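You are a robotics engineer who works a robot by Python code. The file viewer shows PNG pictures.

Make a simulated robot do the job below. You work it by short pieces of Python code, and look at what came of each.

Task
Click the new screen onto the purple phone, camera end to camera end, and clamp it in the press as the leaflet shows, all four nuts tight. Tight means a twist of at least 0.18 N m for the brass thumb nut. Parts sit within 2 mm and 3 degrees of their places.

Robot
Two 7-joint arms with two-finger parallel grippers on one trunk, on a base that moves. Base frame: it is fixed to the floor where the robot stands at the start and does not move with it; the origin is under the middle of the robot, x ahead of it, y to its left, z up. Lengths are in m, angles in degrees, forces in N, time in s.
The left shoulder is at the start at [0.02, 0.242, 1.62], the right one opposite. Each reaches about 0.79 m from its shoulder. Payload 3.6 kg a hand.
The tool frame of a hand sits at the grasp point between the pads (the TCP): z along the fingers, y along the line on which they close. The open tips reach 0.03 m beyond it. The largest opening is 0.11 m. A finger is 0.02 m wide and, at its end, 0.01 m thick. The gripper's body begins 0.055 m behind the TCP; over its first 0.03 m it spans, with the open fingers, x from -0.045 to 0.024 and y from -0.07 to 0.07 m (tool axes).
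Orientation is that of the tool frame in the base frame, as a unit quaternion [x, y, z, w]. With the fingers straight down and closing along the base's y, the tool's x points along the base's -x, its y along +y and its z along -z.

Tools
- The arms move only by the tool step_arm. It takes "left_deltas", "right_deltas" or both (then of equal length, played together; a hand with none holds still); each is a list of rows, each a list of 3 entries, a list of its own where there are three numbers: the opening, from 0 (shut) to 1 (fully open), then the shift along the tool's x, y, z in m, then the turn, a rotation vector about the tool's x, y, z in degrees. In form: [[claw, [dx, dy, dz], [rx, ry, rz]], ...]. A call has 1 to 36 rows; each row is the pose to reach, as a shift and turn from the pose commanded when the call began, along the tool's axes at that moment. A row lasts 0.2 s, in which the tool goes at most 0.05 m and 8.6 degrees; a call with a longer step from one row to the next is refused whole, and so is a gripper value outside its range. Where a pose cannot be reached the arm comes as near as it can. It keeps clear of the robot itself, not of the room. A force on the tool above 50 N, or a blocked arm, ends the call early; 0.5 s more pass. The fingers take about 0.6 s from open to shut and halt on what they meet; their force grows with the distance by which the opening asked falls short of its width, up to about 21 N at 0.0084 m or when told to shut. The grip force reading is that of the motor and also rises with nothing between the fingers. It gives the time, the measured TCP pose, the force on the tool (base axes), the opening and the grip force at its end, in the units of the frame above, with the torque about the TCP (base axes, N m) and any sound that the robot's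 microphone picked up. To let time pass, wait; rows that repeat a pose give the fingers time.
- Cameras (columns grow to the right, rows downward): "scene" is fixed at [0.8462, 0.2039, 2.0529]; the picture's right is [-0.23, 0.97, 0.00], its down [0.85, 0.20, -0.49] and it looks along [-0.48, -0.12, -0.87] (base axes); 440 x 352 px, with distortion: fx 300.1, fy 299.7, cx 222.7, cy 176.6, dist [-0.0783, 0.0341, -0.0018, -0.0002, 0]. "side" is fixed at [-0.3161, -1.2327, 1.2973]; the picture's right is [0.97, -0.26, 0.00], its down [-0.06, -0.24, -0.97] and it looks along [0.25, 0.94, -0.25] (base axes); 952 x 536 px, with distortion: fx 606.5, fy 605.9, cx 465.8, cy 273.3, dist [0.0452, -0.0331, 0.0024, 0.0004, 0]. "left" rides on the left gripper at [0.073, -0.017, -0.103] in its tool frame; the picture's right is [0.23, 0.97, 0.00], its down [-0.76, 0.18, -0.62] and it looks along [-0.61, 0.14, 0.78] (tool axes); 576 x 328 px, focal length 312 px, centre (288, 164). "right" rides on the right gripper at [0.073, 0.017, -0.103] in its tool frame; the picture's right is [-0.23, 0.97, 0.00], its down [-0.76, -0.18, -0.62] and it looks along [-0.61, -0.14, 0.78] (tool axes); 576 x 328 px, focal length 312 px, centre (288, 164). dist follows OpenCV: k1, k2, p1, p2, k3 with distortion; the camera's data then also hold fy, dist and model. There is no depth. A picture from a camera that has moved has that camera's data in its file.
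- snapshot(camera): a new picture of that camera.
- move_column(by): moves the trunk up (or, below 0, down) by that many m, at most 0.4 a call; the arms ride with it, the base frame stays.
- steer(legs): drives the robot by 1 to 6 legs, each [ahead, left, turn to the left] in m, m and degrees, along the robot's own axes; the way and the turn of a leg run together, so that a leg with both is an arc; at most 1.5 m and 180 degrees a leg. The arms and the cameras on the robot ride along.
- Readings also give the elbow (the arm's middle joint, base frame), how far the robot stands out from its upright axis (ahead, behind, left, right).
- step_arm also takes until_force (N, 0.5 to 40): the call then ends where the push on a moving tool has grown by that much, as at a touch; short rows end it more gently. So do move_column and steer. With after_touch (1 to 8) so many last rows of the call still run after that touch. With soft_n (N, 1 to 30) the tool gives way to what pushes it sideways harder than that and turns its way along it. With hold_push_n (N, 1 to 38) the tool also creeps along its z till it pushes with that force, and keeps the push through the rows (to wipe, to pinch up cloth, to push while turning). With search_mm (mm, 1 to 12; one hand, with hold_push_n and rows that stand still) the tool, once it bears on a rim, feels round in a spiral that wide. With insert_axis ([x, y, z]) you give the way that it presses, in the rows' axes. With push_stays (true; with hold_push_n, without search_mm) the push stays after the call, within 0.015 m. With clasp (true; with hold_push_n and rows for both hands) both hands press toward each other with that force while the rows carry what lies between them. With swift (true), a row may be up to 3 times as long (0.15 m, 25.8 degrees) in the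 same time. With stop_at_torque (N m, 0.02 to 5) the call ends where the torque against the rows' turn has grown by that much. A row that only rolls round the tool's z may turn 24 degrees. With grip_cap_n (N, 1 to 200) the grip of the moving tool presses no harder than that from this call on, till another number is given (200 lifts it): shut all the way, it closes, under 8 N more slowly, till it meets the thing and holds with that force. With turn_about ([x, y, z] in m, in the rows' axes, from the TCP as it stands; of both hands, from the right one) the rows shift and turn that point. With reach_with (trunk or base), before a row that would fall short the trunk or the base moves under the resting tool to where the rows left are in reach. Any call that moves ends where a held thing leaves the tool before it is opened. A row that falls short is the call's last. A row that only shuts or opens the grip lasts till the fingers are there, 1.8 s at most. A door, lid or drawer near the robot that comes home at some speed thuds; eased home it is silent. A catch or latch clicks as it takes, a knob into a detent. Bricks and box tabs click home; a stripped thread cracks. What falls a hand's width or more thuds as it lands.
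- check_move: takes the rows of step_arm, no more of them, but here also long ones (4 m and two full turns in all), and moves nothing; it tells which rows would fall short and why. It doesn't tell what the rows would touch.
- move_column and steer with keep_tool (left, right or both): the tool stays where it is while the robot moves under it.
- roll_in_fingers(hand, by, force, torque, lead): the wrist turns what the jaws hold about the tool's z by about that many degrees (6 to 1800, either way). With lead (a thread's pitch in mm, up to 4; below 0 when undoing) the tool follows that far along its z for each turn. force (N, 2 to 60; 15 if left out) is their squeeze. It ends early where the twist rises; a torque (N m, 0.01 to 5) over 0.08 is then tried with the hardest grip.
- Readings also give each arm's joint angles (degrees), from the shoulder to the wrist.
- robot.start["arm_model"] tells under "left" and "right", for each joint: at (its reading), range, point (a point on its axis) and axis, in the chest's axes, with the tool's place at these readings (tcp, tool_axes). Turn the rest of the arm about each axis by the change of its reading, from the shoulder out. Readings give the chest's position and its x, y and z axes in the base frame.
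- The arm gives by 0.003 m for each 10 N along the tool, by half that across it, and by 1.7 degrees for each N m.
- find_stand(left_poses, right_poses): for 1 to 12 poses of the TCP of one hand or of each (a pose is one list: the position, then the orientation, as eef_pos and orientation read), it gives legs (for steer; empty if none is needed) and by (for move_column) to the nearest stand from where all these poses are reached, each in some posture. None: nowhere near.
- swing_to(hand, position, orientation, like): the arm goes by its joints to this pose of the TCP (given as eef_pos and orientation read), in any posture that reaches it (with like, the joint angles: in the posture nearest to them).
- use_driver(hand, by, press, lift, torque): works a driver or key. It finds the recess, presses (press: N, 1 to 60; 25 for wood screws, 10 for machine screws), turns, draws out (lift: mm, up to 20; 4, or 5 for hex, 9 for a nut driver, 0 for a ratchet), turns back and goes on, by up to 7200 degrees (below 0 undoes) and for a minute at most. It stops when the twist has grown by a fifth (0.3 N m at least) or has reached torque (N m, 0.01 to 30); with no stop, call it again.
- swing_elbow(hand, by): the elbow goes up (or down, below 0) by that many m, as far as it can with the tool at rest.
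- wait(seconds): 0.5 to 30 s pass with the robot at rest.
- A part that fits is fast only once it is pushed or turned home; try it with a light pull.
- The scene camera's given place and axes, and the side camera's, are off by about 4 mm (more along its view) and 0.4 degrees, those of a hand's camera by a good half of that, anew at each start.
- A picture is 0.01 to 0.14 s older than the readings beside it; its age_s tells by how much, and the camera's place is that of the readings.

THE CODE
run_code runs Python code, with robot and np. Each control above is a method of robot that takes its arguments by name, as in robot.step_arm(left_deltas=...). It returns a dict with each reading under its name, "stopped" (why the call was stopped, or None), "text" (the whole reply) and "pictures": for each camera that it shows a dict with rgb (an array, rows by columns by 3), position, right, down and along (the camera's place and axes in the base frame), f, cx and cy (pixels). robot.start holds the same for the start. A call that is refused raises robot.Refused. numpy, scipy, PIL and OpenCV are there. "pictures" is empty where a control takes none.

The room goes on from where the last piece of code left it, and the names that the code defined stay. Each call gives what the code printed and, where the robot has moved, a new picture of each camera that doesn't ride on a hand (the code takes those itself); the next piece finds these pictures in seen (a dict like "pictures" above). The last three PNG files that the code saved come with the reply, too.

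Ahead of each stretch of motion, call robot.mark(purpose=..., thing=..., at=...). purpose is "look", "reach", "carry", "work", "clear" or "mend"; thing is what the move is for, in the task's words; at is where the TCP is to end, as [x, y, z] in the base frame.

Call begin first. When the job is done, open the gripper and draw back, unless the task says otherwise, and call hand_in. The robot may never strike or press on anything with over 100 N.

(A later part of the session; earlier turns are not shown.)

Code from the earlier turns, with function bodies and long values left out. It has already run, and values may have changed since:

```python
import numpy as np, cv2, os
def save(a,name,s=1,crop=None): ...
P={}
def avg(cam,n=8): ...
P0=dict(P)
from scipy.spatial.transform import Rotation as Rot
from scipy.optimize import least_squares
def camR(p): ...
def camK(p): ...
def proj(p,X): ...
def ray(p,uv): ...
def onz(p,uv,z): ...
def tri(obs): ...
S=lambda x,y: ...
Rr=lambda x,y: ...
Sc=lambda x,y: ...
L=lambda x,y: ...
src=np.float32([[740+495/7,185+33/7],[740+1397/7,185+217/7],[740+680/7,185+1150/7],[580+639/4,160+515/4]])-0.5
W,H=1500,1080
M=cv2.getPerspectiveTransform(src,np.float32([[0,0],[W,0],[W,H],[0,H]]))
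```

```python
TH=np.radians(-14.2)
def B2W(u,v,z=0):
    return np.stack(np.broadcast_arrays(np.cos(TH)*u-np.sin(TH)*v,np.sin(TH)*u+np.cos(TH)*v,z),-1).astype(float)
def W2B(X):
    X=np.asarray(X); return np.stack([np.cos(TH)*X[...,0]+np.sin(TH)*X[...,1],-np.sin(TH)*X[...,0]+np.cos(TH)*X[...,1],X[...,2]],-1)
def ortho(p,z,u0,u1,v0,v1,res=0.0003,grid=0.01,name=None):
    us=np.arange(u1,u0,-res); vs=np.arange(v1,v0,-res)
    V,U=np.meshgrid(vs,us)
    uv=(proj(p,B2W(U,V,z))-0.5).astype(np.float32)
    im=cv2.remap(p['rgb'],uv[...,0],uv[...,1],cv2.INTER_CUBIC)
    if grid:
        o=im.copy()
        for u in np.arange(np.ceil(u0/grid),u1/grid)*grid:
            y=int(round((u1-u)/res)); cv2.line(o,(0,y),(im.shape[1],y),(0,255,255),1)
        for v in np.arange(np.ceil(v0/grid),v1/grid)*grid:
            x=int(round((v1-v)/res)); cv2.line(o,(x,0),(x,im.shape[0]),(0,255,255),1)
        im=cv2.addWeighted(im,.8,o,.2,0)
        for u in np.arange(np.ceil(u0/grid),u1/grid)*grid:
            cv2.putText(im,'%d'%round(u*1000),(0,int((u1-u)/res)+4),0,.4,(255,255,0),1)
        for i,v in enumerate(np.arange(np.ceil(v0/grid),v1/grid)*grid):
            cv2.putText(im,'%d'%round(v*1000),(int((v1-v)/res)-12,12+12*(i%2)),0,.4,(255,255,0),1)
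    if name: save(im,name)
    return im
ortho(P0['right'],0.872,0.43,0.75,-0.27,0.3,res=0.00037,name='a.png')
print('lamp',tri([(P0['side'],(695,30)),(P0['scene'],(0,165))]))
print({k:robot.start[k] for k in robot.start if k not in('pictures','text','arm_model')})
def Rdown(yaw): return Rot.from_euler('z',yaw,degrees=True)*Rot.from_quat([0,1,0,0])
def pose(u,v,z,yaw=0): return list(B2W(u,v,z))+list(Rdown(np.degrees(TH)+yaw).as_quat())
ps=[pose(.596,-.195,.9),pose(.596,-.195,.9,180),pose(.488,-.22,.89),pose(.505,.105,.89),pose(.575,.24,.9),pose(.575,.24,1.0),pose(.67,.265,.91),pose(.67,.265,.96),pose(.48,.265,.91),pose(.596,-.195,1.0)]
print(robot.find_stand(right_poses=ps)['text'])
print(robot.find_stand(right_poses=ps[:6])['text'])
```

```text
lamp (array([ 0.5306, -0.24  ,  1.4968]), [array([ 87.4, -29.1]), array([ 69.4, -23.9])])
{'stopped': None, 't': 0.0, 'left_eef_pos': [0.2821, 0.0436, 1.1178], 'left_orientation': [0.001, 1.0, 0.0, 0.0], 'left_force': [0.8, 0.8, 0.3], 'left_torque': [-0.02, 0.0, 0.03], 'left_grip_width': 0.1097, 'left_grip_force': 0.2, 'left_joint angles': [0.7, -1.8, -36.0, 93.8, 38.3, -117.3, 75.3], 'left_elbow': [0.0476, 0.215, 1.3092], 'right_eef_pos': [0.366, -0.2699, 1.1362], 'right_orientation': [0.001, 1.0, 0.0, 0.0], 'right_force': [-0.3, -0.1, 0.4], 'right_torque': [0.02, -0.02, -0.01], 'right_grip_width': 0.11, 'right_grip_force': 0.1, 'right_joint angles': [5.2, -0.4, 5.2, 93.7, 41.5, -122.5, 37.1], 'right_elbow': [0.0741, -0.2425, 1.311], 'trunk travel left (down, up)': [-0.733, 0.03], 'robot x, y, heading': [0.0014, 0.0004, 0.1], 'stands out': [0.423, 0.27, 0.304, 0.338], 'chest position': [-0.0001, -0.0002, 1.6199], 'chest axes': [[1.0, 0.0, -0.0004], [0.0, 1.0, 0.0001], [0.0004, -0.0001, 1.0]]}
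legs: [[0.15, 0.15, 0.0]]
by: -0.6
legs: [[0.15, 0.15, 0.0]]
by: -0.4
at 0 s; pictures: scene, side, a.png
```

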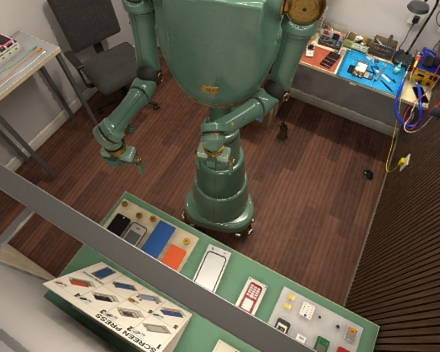

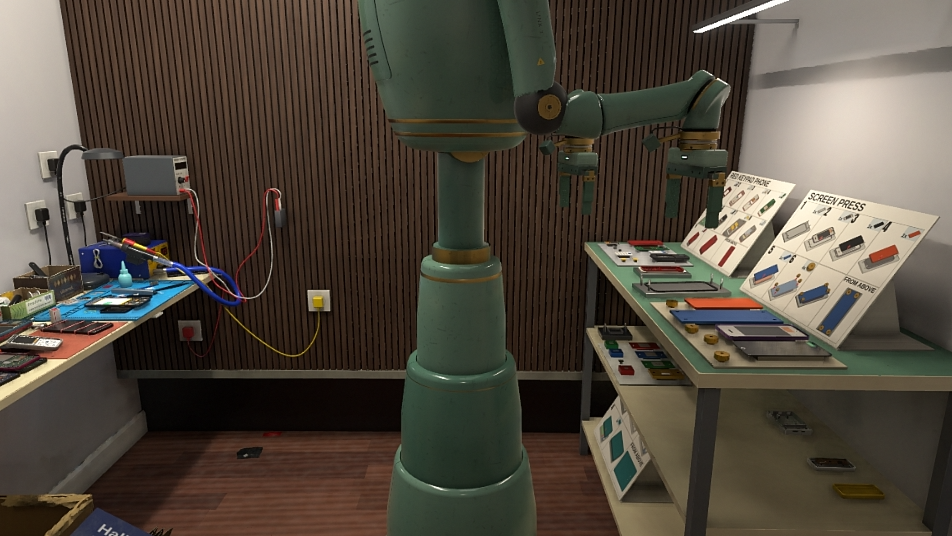

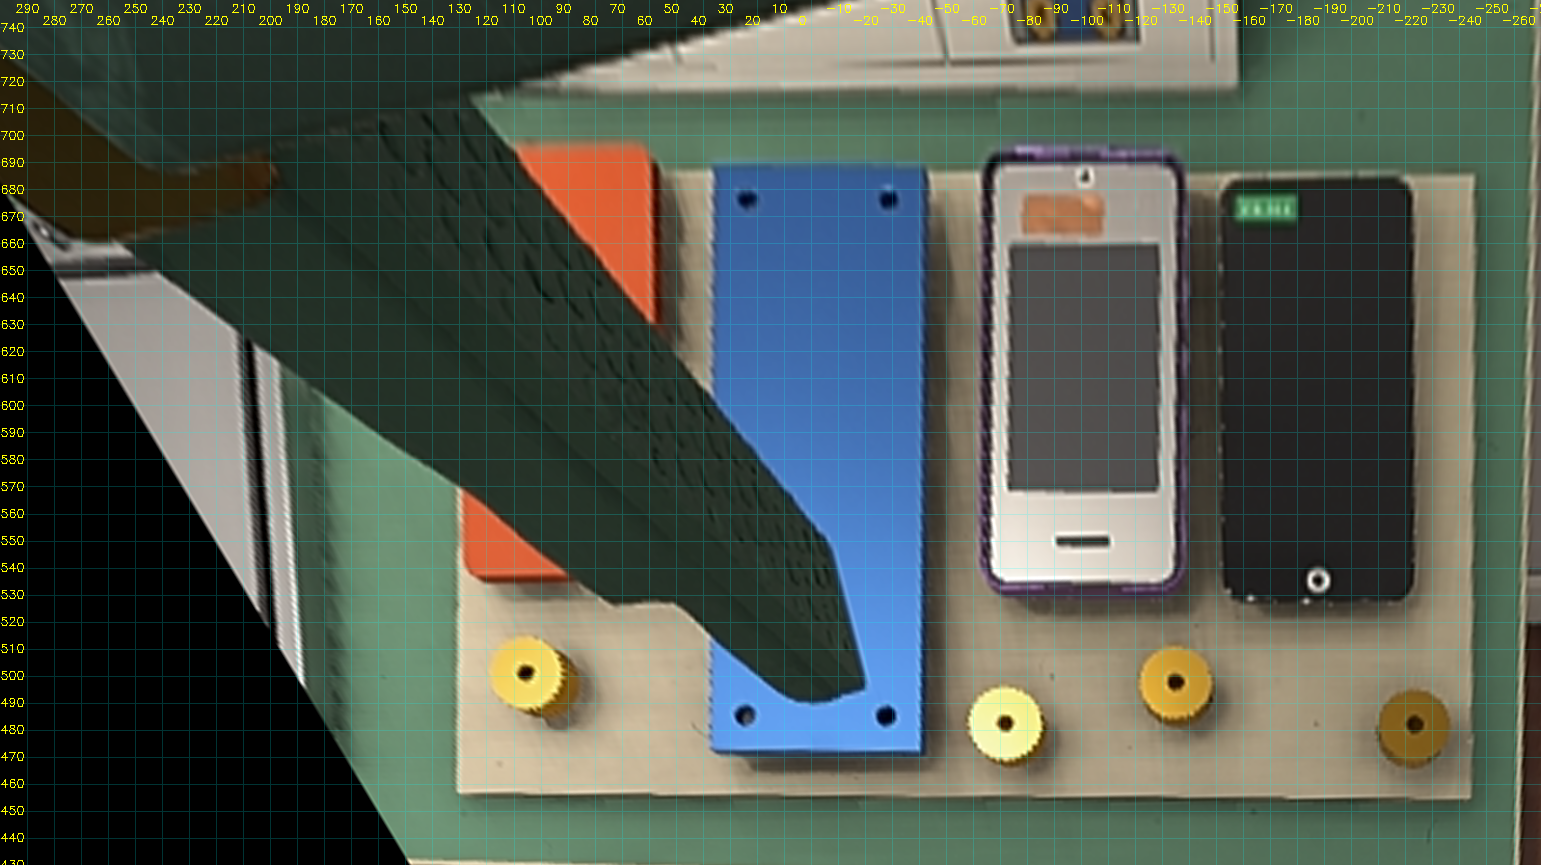

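```python
sc=P0['scene']; sd=P0['side']
for n,xy,z in [('wheelL',(235,715),.05),('wheelL2',(312,700),.05),('wheelL3',(220,790),.05),('wheelR',(640,825),.05),('wheelR2',(585,762),.05),('front',(440,722),.2),('front',(440,722),.1)]:
    X=onz(sc,Sc(*xy)[1],z); print(n,X,W2B(X))
print('bench edge',W2B(onz(sc,Sc(985,965)[1],.853)),W2B(onz(sc,Sc(0,440)[1],.853)))
print('shelf',W2B(onz(sd,(585,330),.55)),W2B(onz(sd,(585,242),.853)))
# lamp bar: line along v
for uv in [(695,30),(760,0)]:
    r_=ray(sd,uv); n=np.cross(ray(sc,(0,165)),ray(sc,(290,338))); t=(sc['position']-sd['position'])@n/(r_@n); print('lamp',W2B(sd['position']+t*r_))
AM=robot.start['arm_model']
def fk(h,q,all=False):
    m=AM[h]; R=np.eye(3); t=np.zeros(3); pts=[]
    for i in range(7):
        a=np.array(m['axis'][i]);a=a/np.linalg.norm(a);p=np.array(m['point'][i])
        pts.append(R@p+t)
        Ri=Rot.from_rotvec(a*np.radians(q[i]-m['at'][i])).as_matrix()
        t=t+R@(p-Ri@p); R=R@Ri
    P_=R@np.array(m['tcp'])+t; Rt=R@np.array(m['tool_axes']).T
    return (P_,Rt,pts) if all else (P_,Rt)
def ik(h,pos,R,q0):
    rg=np.array(AM[h]['range']); q0=np.clip(q0,rg[:,0]+1,rg[:,1]-1)
    def f(q):
        p,Rt=fk(h,q); return np.r_[(p-pos)*1000,Rot.from_matrix(Rt@R.T).as_rotvec()*200,(q-q0)*0.01]
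    s=least_squares(f,q0,bounds=(rg[:,0],rg[:,1])); return s.x,np.linalg.norm(s.fun[:6])
for (bu,bv,hd,cz) in [(0.09,0.30,0,1.28),(0.12,0.32,-14.2,1.25)]:
    Rb=Rot.from_euler('z',hd,degrees=True).as_matrix(); c=B2W(bu,bv,cz); q=np.array(AM['right']['at'])
    print(c)
    for a in [(.55,0,1.05,0),(.612,-.1,.905,0),(.575,.24,.9,0),(.605,-.187,.9,0),(.6,0,.96,-90),(.575,.24,.9,-180),(.6,0,.96,-90),(.48,-.22,.89,0),(.5,.105,.89,0),(.67,.265,.91,0),(.48,.265,.91,0)]:
        p=pose(*a); q,e=ik('right',Rb.T@(np.array(p[:3])-c),Rb.T@Rot.from_quat(p[3:]).as_matrix(),q)
        print(a,q.round(0),round(e,2),W2B(Rb@fk('right',q,1)[2][3]+c))
save(P0['side']['rgb'],'a.png',2,(350,200,952,536))
save(P0['scene']['rgb'],'b.png',3)
```

```text
wheelL [0.1323 0.2331 0.05  ] [0.071  0.2585 0.05  ]
wheelL2 [0.1708 0.15   0.05  ] [0.1287 0.1873 0.05  ]
wheelL3 [0.0368 0.2326 0.05  ] [-0.0214  0.2345  0.05  ]
wheelR [ 0.1109 -0.2644  0.05  ] [ 0.1723 -0.2291  0.05  ]
wheelR2 [ 0.172  -0.1779  0.05  ] [ 0.2104 -0.1303  0.05  ]
front [0.2294 0.0151 0.2   ] [0.2187 0.0709 0.2   ]
front [0.1961 0.0049 0.1   ] [0.1889 0.0528 0.1   ]
bench edge [ 0.4377 -0.2636  0.853 ] [0.4505 0.5333 0.853 ]
shelf [0.4547 0.808  0.55  ] [0.4632 0.9204 0.853 ]
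lamp [0.7232 0.7201 1.5557]
lamp [0.716  0.2955 1.5669]
[0.1608 0.2688 1.28  ]
(0.55, 0, 1.05, 0) [  54.  -19.   56.  111.   12. -164.   15.] 0.01 [0.3954 0.2113 1.1165]
(0.612, -0.1, 0.905, 0) [  40.    5.   53.   76.   18. -130.    7.] 0.0 [0.3845 0.0742 1.0535]
(0.575, 0.24, 0.9, 0) [  27.  -23.   16.   86.   22. -135.   52.] 0.0 [0.2916 0.2201 1.0341]
(0.605, -0.187, 0.9, 0) [  31.   25.   39.   63.   44. -128.   14.] 0.0 [ 0.3599 -0.0366  1.0567]
(0.6, 0, 0.96, -90) [  48.  -15.   58.   93.    2. -135.   95.] 0.0 [0.3867 0.1854 1.0871]
(0.575, 0.24, 0.9, -180) [  96.  -23.  147.   74. -100.  -58.  172.] 46.12 [0.4273 0.2469 1.2854]
(0.6, 0, 0.96, -90) [ 111.    0.  147.   93. -111.  -43.   51.] 0.01 [0.4629 0.1279 1.3706]
(0.48, -0.22, 0.89, 0) [ 109.   41.  147.   88. -122.  -30.  -74.] 0.01 [ 0.436  -0.084   1.3317]
(0.5, 0.105, 0.89, 0) [101. -23. 147. 110. -69. -45. -60.] 9.5 [0.4258 0.2465 1.3111]
(0.67, 0.265, 0.91, 0) [  90.  -23.  140.   51. -111.  -62.   16.] 0.01 [0.428  0.2445 1.2576]
(0.48, 0.265, 0.91, 0) [ 96. -23. 147.  84. -86. -70. -17.] 112.04 [0.4273 0.2469 1.2872]
[0.1948 0.2808 1.25  ]
(0.55, 0, 1.05, 0) [  55.  -23.   45.   99.   15. -164.   20.] 28.02 [0.3943 0.1814 1.0996]
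(0.612, -0.1, 0.905, 0) [  45.   -1.   40.   69.   20. -132.   11.] 0.0 [0.3779 0.0634 1.0473]
(0.575, 0.24, 0.9, 0) [  28.  -23.   -3.   82.   37. -145.   64.] 0.0 [0.2993 0.2015 1.0104]
(0.605, -0.187, 0.9, 0) [  42.   24.   15.   55.   53. -127.   19.] 0.0 [ 0.348  -0.0573  1.0596]
(0.6, 0, 0.96, -90) [  49.  -21.   44.   86.    8. -142.  104.] 0.0 [0.3793 0.1696 1.0702]
(0.575, 0.24, 0.9, -180) [ 92. -23. 147.  56. -97. -74. 172.] 96.78 [0.4337 0.1858 1.2365]
(0.6, 0, 0.96, -90) [ 109.  -17.  142.   86. -103.  -57.   56.] 0.01 [0.4332 0.1545 1.3292]
(0.48, -0.22, 0.89, 0) [ 107.   22.  147.   85. -119.  -39.  -66.] 0.01 [ 0.4167 -0.0554  1.3096]
(0.5, 0.105, 0.89, 0) [103. -23. 147.  99. -82. -57. -51.] 56.8 [0.4307 0.1858 1.2943]
(0.67, 0.265, 0.91, 0) [  81.  -23.  147.   16. -124.  -84.   39.] 14.94 [0.426  0.1858 1.1822]
(0.48, 0.265, 0.91, 0) [  69.  -23.  147.    2. -111. -118.   63.] 137.84 [0.4045 0.1858 1.1218]
at 0 s; pictures: a.png, b.png
```

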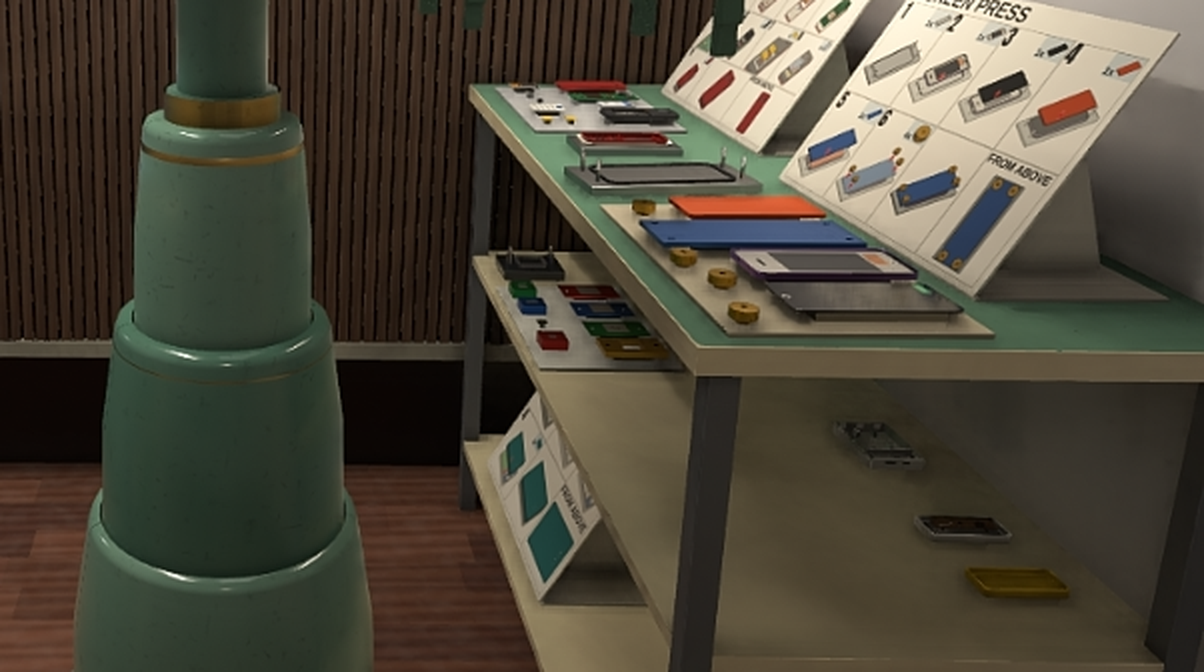

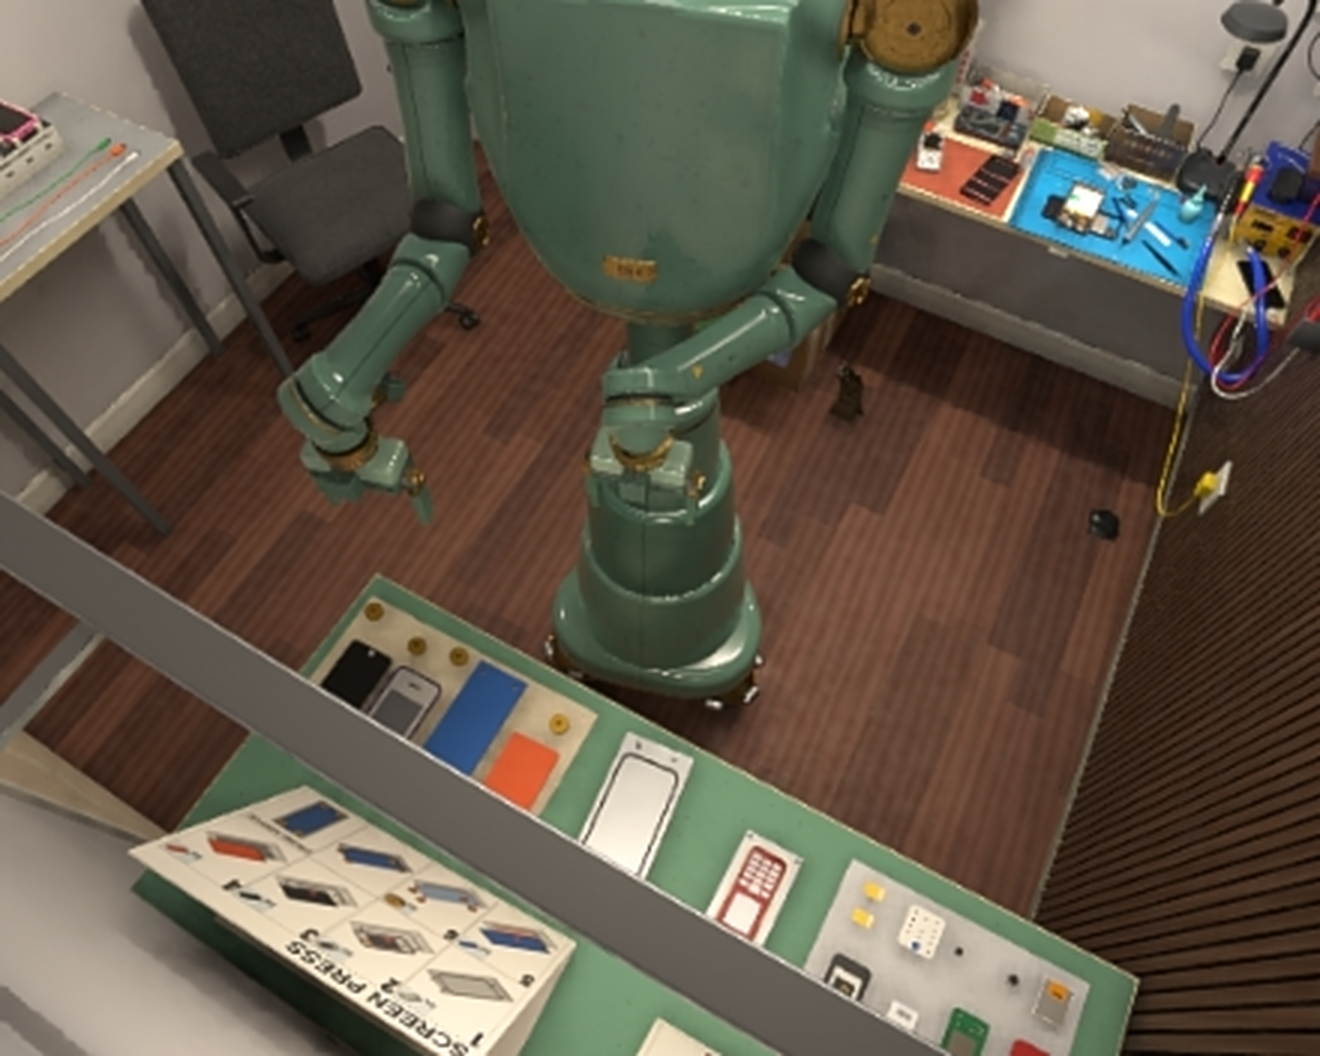

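```python
robot.mark(purpose='reach',thing='purple phone',at=B2W(.612,-.101,.905).tolist())
g=B2W(0.15,0.28)
r=robot.steer(legs=[[float(g[0]),float(g[1]),0]])
print(r['text'])
V={'0':P0['right']}
def look(name,n=6):
    p=avg('right',n); V[name]=p; return p
p=look('1'); save(np.ascontiguousarray(p['rgb'][::-1,::-1]),'a.png',2.5)
pl=avg('left',4); save(np.ascontiguousarray(pl['rgb'][::-1,::-1]),'b.png',2.5)
print({k:v for k,v in p.items() if k!='rgb'})
print(robot.snapshot(camera='right')['text'])
```

```text
t: 3.6
left_eef_pos: [0.4954, 0.2824, 1.1172]
left_orientation: [-0.002, 1.0, 0.001, 0.0]
left_force: [-0.1, -0.6, -0.5]
left_torque: [0.03, 0.0, 0.01]
left_grip_width: 0.1097
left_grip_force: 0.0
left_joint angles: [1.9, -0.1, -38.1, 93.8, 40.5, -117.4, 77.6]
left_elbow: [0.268, 0.4619, 1.3095]
right_eef_pos: [0.5802, -0.031, 1.1369]
right_orientation: [-0.002, 1.0, 0.0, 0.0]
right_force: [0.5, 0.6, -0.6]
right_torque: [0.03, 0.01, 0.03]
right_grip_width: 0.11
right_grip_force: 0.0
right_joint angles: [5.2, -0.4, 5.3, 93.7, 41.5, -122.6, 37.1]
right_elbow: [0.2937, -0.0023, 1.3113]
trunk travel left (down, up): [-0.733, 0.03]
robot x, y, heading: [0.2115, 0.2366, 0.3]
stands out: [0.423, 0.316, 0.305, 0.34]
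chest position: [0.2146, 0.237, 1.62]
chest axes: [[1.0, 0.0031, 0.0002], [-0.0031, 1.0, 0.001], [-0.0002, -0.001, 1.0]]
{'position': array([ 0.5071, -0.0151,  1.2391]), 'right': array([ 0.2238,  0.9747, -0.    ]), 'down': array([ 0.7629, -0.1752,  0.6223]), 'along': array([ 0.6065, -0.1393, -0.7828]), 'f': 311.6, 'cx': 288.0, 'cy': 164.0, 'age_s': 0.046}
taken
at 4 s; pictures: scene, side, a.png, b.png
```

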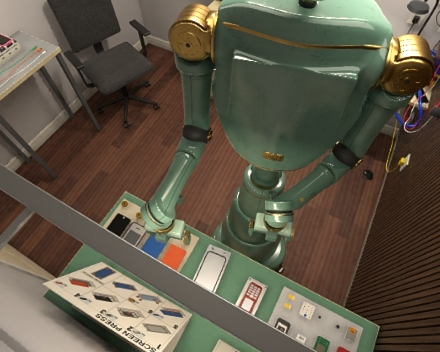

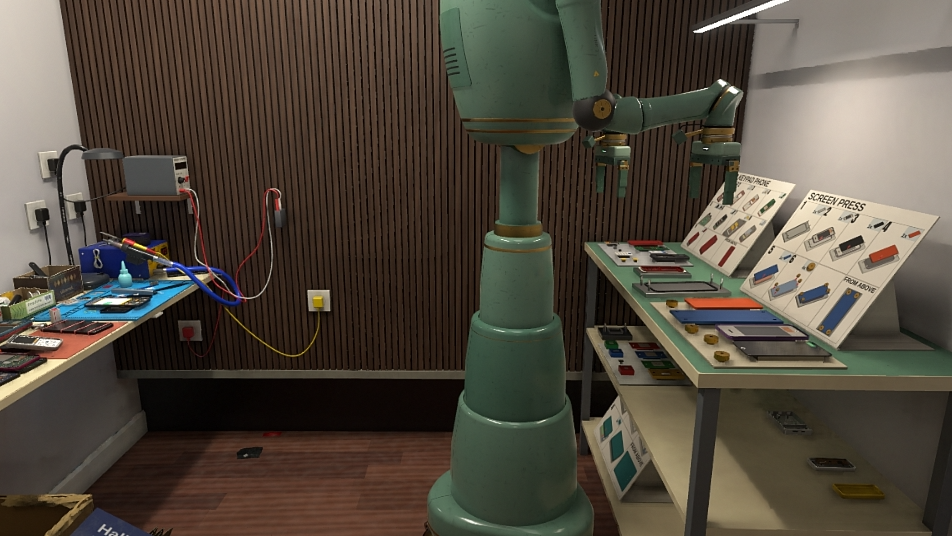

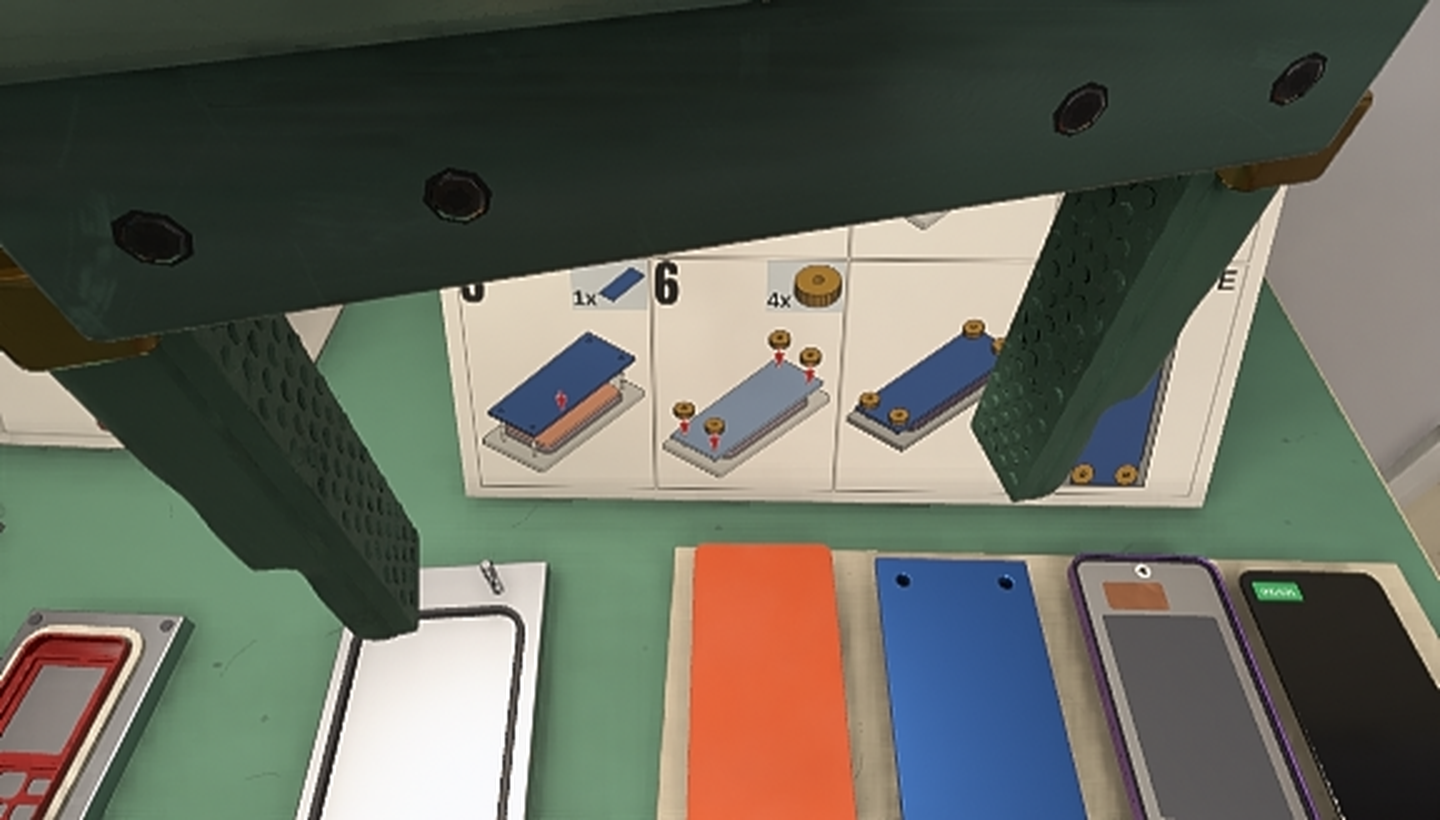

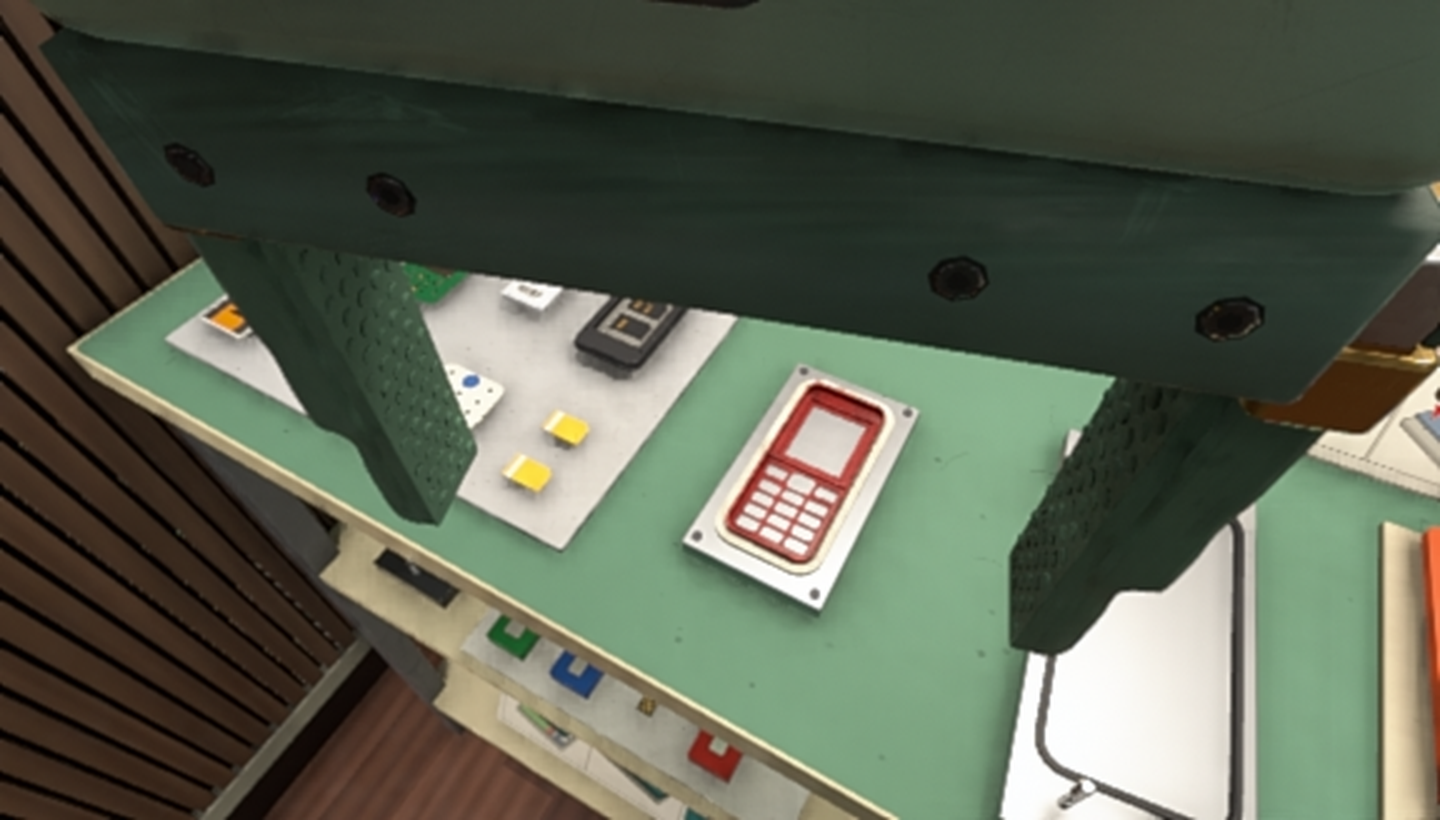

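```python
PL1=pl
print(pl['position']-P0['left']['position'], V['1']['position']-V['0']['position'])
print(np.degrees(Rot.from_matrix(camR(pl)@camR(P0['left']).T).as_rotvec()),np.degrees(Rot.from_matrix(camR(V['1'])@camR(V['0']).T).as_rotvec()))
for rr,p in [(robot.start,V['0']),(r,V['1'])]:
    Rt=Rot.from_quat(rr['right_orientation']).as_matrix()
    print(Rt.T@(p['position']-rr['right_eef_pos']),(Rt.T@camR(p)).T)
print([robot.snapshot(camera='right')['pictures']['right']['position'] for i in range(3)])
def mkrows(p0,R0,g0,wps,vmax=0.04,wmax=7.5,n=None,ease=True):
    """wps: list of (pos,Rot,opening m). Smooth path through the waypoints, as step_arm rows."""
    ps=[np.array(p0,float)]+[np.array(w[0],float) for w in wps]; Rs=[R0]+[w[1] for w in wps]; gs=[g0]+[w[2] for w in wps]
    d=[max(np.linalg.norm(ps[i+1]-ps[i])/vmax,np.degrees((Rs[i].inv()*Rs[i+1]).magnitude())/wmax,1e-3) for i in range(len(wps))]
    c=np.r_[0,np.cumsum(d)]; T=c[-1]
    if n is None:
        n=int(np.ceil(T+(1.0 if ease else 0)))
    w=np.ones(n)
    if ease and n>2: w[0]=w[-1]=0.5
    s=np.cumsum(w)/w.sum()*T
    rows=[]
    for x in s:
        i=min(max(np.searchsorted(c,x-1e-9)-1,0),len(wps)-1); f=min((x-c[i])/d[i],1)
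        p=ps[i]+f*(ps[i+1]-ps[i]); R=Rs[i]*Rot.from_rotvec(f*(Rs[i].inv()*Rs[i+1]).as_rotvec()); g=gs[i]+f*(gs[i+1]-gs[i])
        rows.append([float(np.clip(g/0.11,0,1)),R0.inv().apply(p-ps[0]).tolist(),np.degrees((R0.inv()*R).as_rotvec()).tolist()])
    return rows
def RB(yaw=0): return Rdown(np.degrees(TH)+yaw)
pR=np.array(r['right_eef_pos']);RR=Rot.from_quat(r['right_orientation'])
pL=np.array(r['left_eef_pos']);RL=Rot.from_quat(r['left_orientation'])
rr_=mkrows(pR,RR,.11,[(B2W(.585,-.101,1.17),RB(0),.11)],n=9)
rl_=mkrows(pL,RL,.11,[(np.array([.2146+.22,.237+.31,1.13]),RL,.11)],n=9)
print(robot.check_move(left_deltas=rl_,right_deltas=rr_)['text'])
Rb=np.eye(3)
for cz in (1.42,1.38):
    c=np.array([.2146,.237,cz]); q=np.array(AM['right']['at'])
    for a in [(.585,-.1,.96,0),(.612,-.1,.905,0),(.575,.24,.9,0),(.605,-.187,.9,0),(.6,0,.96,90),(.575,.24,.9,180),(.6,0,.96,90),(.48,-.22,.89,0),(.5,.105,.89,0),(.67,.265,.91,0),(.48,.265,.91,0)]:
        p=pose(*a); q,e=ik('right',Rb.T@(np.array(p[:3])-c),Rb.T@Rot.from_quat(p[3:]).as_matrix(),q)
        print(a,q.round(0),round(e,2),W2B(Rb@fk('right',q,1)[2][3]+c))
```

```text
[0.2146 0.2383 0.0004] [ 0.2156  0.2363 -0.0002]
[0.1666 0.0091 0.2854] [-0.0378  0.0846  0.1887]
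[ 0.0745  0.0184 -0.1031] [[-0.2251  0.9743 -0.001 ]
 [-0.7618 -0.1766 -0.6233]
 [-0.6075 -0.1395  0.782 ]]
[ 0.073   0.0162 -0.1022] [[-0.2277  0.9737  0.    ]
 [-0.7622 -0.1782 -0.6223]
 [-0.6059 -0.1417  0.7828]]
[array([ 0.5071, -0.0151,  1.2391]), array([ 0.5071, -0.0151,  1.2391]), array([ 0.5071, -0.0151,  1.2391])]
every row is in reach
(0.585, -0.1, 0.96, 0) [   6.   16.   27.   88.   55. -125.   30.] 0.0 [ 0.3052 -0.0288  1.1278]
(0.612, -0.1, 0.905, 0) [  10.   19.   21.   70.   47. -105.   22.] 0.0 [ 0.3328 -0.0373  1.139 ]
(0.575, 0.24, 0.9, 0) [  13.  -12.   -1.   74.   22. -106.   52.] 0.0 [0.3055 0.1421 1.13  ]
(0.605, -0.187, 0.9, 0) [ 12.  28.  25.  57.  49. -97.   9.] 0.0 [ 0.3465 -0.0778  1.1613]
(0.6, 0, 0.96, 90) [   6.   26.   -1.   91.   67. -118.  -34.] 0.0 [ 0.3183 -0.0666  1.145 ]
(0.575, 0.24, 0.9, 180) [  22.   12.  -38.   74.   54. -103. -102.] 0.0 [0.3699 0.0422 1.141 ]
(0.6, 0, 0.96, 90) [   7.   15.   10.   91.   58. -125.  -42.] 0.0 [ 0.3119 -0.0151  1.1261]
(0.48, -0.22, 0.89, 0) [  -5.   16.   48.   78.   47. -105.   -2.] 0.0 [ 0.2491 -0.0514  1.1255]
(0.5, 0.105, 0.89, 0) [  -3.  -18.   21.   98.   18. -106.   25.] 0.0 [0.2153 0.1398 1.1195]
(0.67, 0.265, 0.91, 0) [ 38. -15.  13.  39.   6. -90.  44.] 0.01 [0.4134 0.1737 1.1982]
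(0.48, 0.265, 0.91, 0) [  -4.  -23.   -3.   92.   11. -108.   51.] 0.0 [0.2068 0.1747 1.1323]
(0.585, -0.1, 0.96, 0) [   9.   13.   32.   94.   59. -139.   35.] 0.0 [ 0.3169 -0.0109  1.0866]
(0.612, -0.1, 0.905, 0) [  11.   17.   25.   78.   50. -117.   26.] 0.0 [ 0.3312 -0.0294  1.0961]
(0.575, 0.24, 0.9, 0) [  12.  -14.   -1.   83.   25. -117.   56.] 0.0 [0.2996 0.1508 1.0913]
(0.605, -0.187, 0.9, 0) [  11.   26.   30.   67.   52. -110.   14.] 0.0 [ 0.3395 -0.0748  1.1167]
(0.6, 0, 0.96, 90) [   7.   25.    3.   97.   74. -132.  -27.] 0.0 [ 0.3209 -0.0614  1.1037]
(0.575, 0.24, 0.9, 180) [  21.   12.  -36.   83.   60. -114.  -96.] 0.0 [0.3692 0.0368 1.1009]
(0.6, 0, 0.96, 90) [  11.    7.   20.   97.   57. -141.  -41.] 0.0 [0.3203 0.0294 1.0817]
(0.48, -0.22, 0.89, 0) [   1.   11.   57.   86.   44. -118.   -3.] 0.0 [ 0.2704 -0.0203  1.0786]
(0.5, 0.105, 0.89, 0) [  -2.  -23.   24.  106.   18. -115.   24.] 0.0 [0.2168 0.1645 1.0877]
(0.67, 0.265, 0.91, 0) [  35.  -19.   17.   52.    7. -102.   45.] 0.01 [0.3956 0.1896 1.1533]
(0.48, 0.265, 0.91, 0) [  -4.  -23.   -6.  100.   17. -119.   56.] 0.0 [0.2047 0.1756 1.0928]
at 4 s; pictures: scene, side
```

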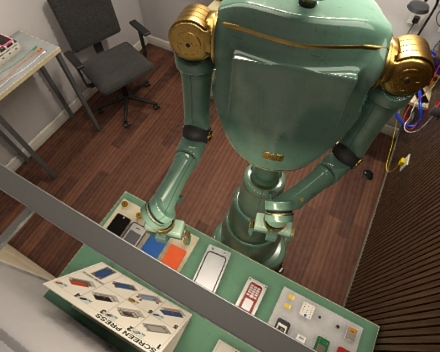

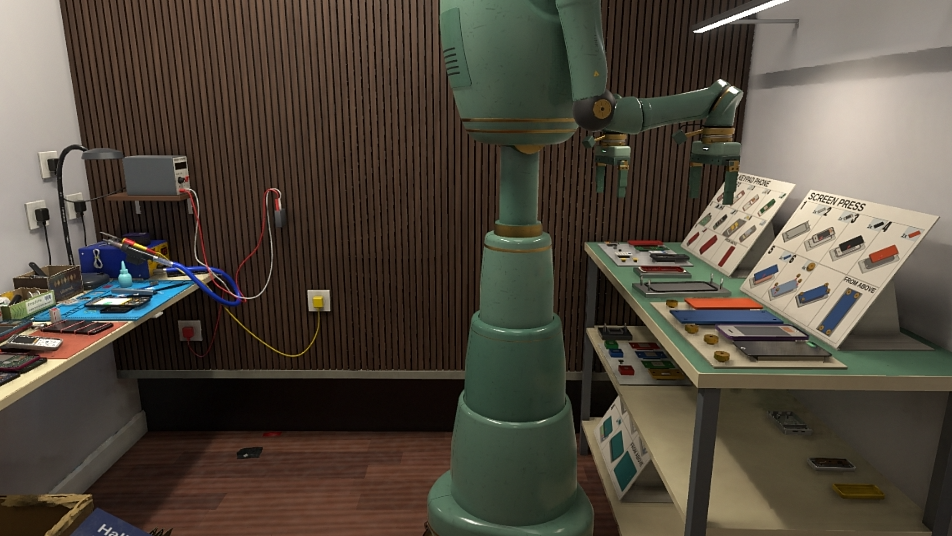

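```python
robot.mark(purpose='reach',thing='purple phone',at=B2W(.612,-.101,.905).tolist())
C={'p':B2W(.555,-.101,1.195),'R':RB(0),'g':.09}
rr_=mkrows(pR,RR,.11,[(C['p'],C['R'],C['g'])],n=9)
rl_=mkrows(pL,RL,.11,[(np.array([.2146+.22,.237+.31,1.14]),RL,.11)],n=9)
r=robot.step_arm(left_deltas=rl_,right_deltas=rr_)
LOG=[]
def show(r):
    R=Rot.from_quat(r['right_orientation'])
    print('t',r['t'],'stop',r['stopped'],'| uvz',W2B(r['right_eef_pos']),'cmd',W2B(C['p']),'rot',np.degrees((R*C['R'].inv()).as_rotvec()).round(2),'F',r['right_force'],'T',r['right_torque'],'w',r['right_grip_width'],r['right_grip_force'],'q',r['right_joint angles'])
    ex=[l for l in r['text'].split('\n') if not l.startswith(('t:','left_','right_e','right_o','right_force:','right_torque:','right_grip','right_j','trunk t','robot x','stands','chest'))]
    if ex: print(ex)
    LOG.append((dict(C),r))
def look(name,n=6):
    p=avg('right',n); p['C']=dict(C); p['r']=LOG[-1][1]; V[name]=p; return p
def flip(p,name,s=2.5): save(np.ascontiguousarray(p['rgb'][::-1,::-1]),name,s)
show(r); flip(look('2'),'a.png')
if r['stopped'] is None:
    r=robot.move_column(by=-0.22); C['p']=C['p']+[0,0,-.22]; show(r); print(r['text'])
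    flip(look('3'),'b.png')
```

```text
t 5.9 stop None | uvz [ 0.554  -0.1004  1.1956] cmd [ 0.555 -0.101  1.195] rot [0.01 0.11 0.31] F [-0.6, 0.1, 0.4] T [0.02, 0.0, 0.05] w 0.0911 0.0 q [4.0, 10.2, 35.0, 100.2, 61.1, -140.9, 35.1]
["left joints allow a turn about the tool's z of: [250.0, -130.0]", "right joints allow a turn about the tool's z of: [250.0, -220.0]"]
t 9.1 stop None | uvz [ 0.5546 -0.0996  0.9759] cmd [ 0.555 -0.101  0.975] rot [0.01 0.11 0.31] F [0.1, -0.7, -0.3] T [-0.02, -0.02, 0.01] w 0.0911 0.3 q [12.8, -0.1, 46.6, 101.7, 46.0, -141.1, 19.9]
t: 9.1
left_eef_pos: [0.435, 0.5469, 0.92]
left_orientation: [-0.001, 1.0, 0.0, 0.0]
left_force: [-0.1, -0.2, 1.1]
left_torque: [-0.04, 0.03, 0.03]
left_grip_width: 0.1097
left_grip_force: 0.1
left_joint angles: [-14.4, 50.0, -26.1, 119.3, 61.9, -94.4, 67.7]
left_elbow: [0.207, 0.7093, 1.1897]
right_eef_pos: [0.5132, -0.2326, 0.9759]
right_orientation: [0.121, 0.993, 0.0, -0.001]
right_force: [0.1, -0.7, -0.3]
right_torque: [-0.02, -0.02, 0.01]
right_grip_width: 0.0911
right_grip_force: 0.3
right_joint angles: [12.8, -0.1, 46.6, 101.7, 46.0, -141.1, 19.9]
right_elbow: [0.3231, -0.0213, 1.0975]
trunk travel left (down, up): [-0.513, 0.25]
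robot x, y, heading: [0.2113, 0.2364, 0.3]
stands out: [0.349, 0.316, 0.551, 0.533]
chest position: [0.2236, 0.2378, 1.3999]
chest axes: [[0.9997, 0.0031, -0.0239], [-0.0031, 1.0, 0.0001], [0.0239, 0.0, 0.9997]]
at 9 s; pictures: scene, side, a.png, b.png
```

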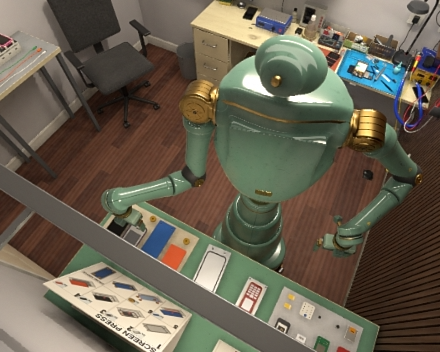

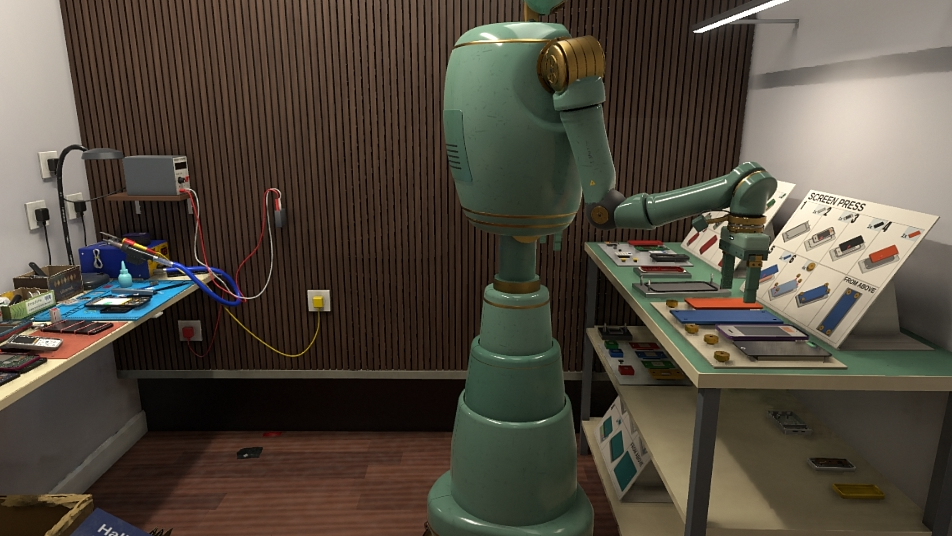

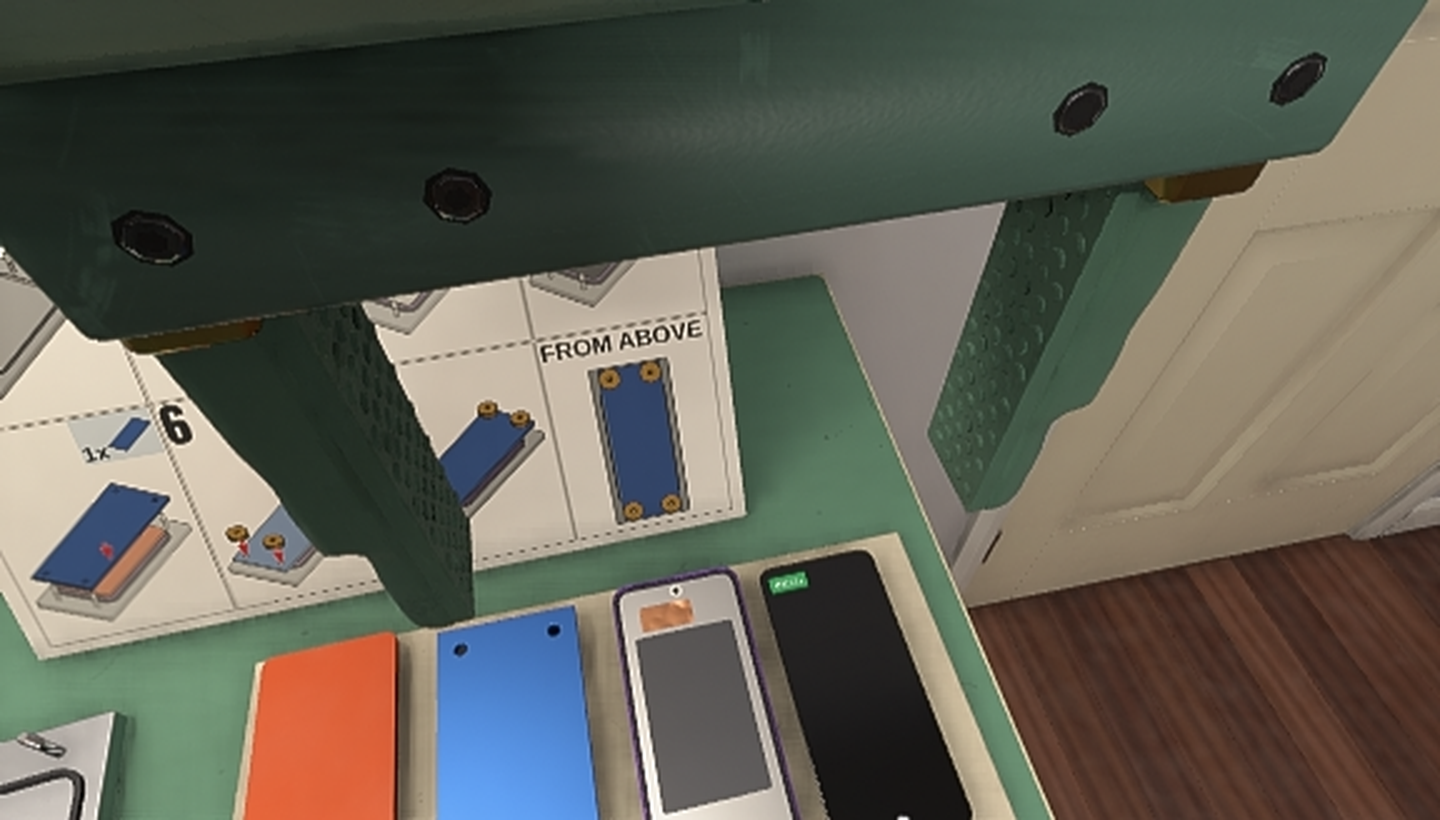

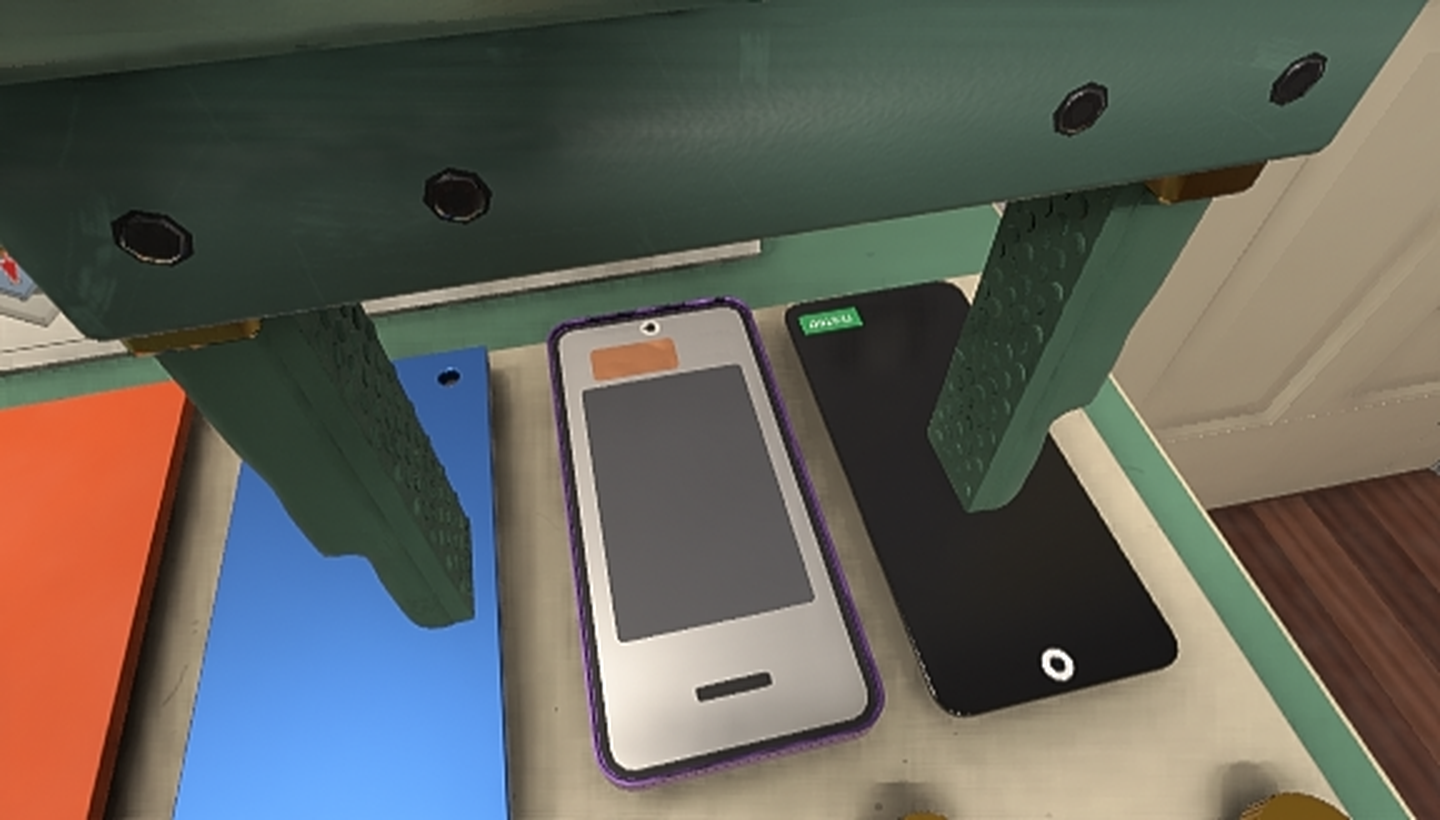

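```python
for k in '23':
    p=V[k]; Rt=p['C']['R'].as_matrix()
    print(k,Rt.T@(p['position']-p['C']['p']),(Rt.T@camR(p)).T)
    Rt=Rot.from_quat(p['r']['right_orientation']).as_matrix(); print(Rt.T@(p['position']-p['r']['right_eef_pos']))
ims=[ortho(V[k],0.876,0.51,0.71,-0.24,0.05,res=0.0004) for k in '0123']
save(np.vstack([np.hstack(ims[:2]),np.hstack(ims[2:])]),'a.png')
ortho(V['3'],0.876,0.52,0.70,-0.23,-0.03,res=0.00015,name='b.png')
S3=avg('side'); save(S3['rgb'],'c.png',9,(680,250,850,375))
```

```text
2 [ 0.0742  0.0163 -0.1028] [[-0.2244  0.9745  0.0007]
 [-0.7637 -0.1754 -0.6213]
 [-0.6054 -0.1399  0.7835]]
[ 0.0734  0.0161 -0.1021]
3 [ 0.0738  0.0189 -0.1034] [[-0.2232  0.9748 -0.001 ]
 [-0.7617 -0.1751 -0.6239]
 [-0.6083 -0.1385  0.7815]]
[ 0.0735  0.0179 -0.1024]
at 9 s; pictures: a.png, b.png, c.png
```

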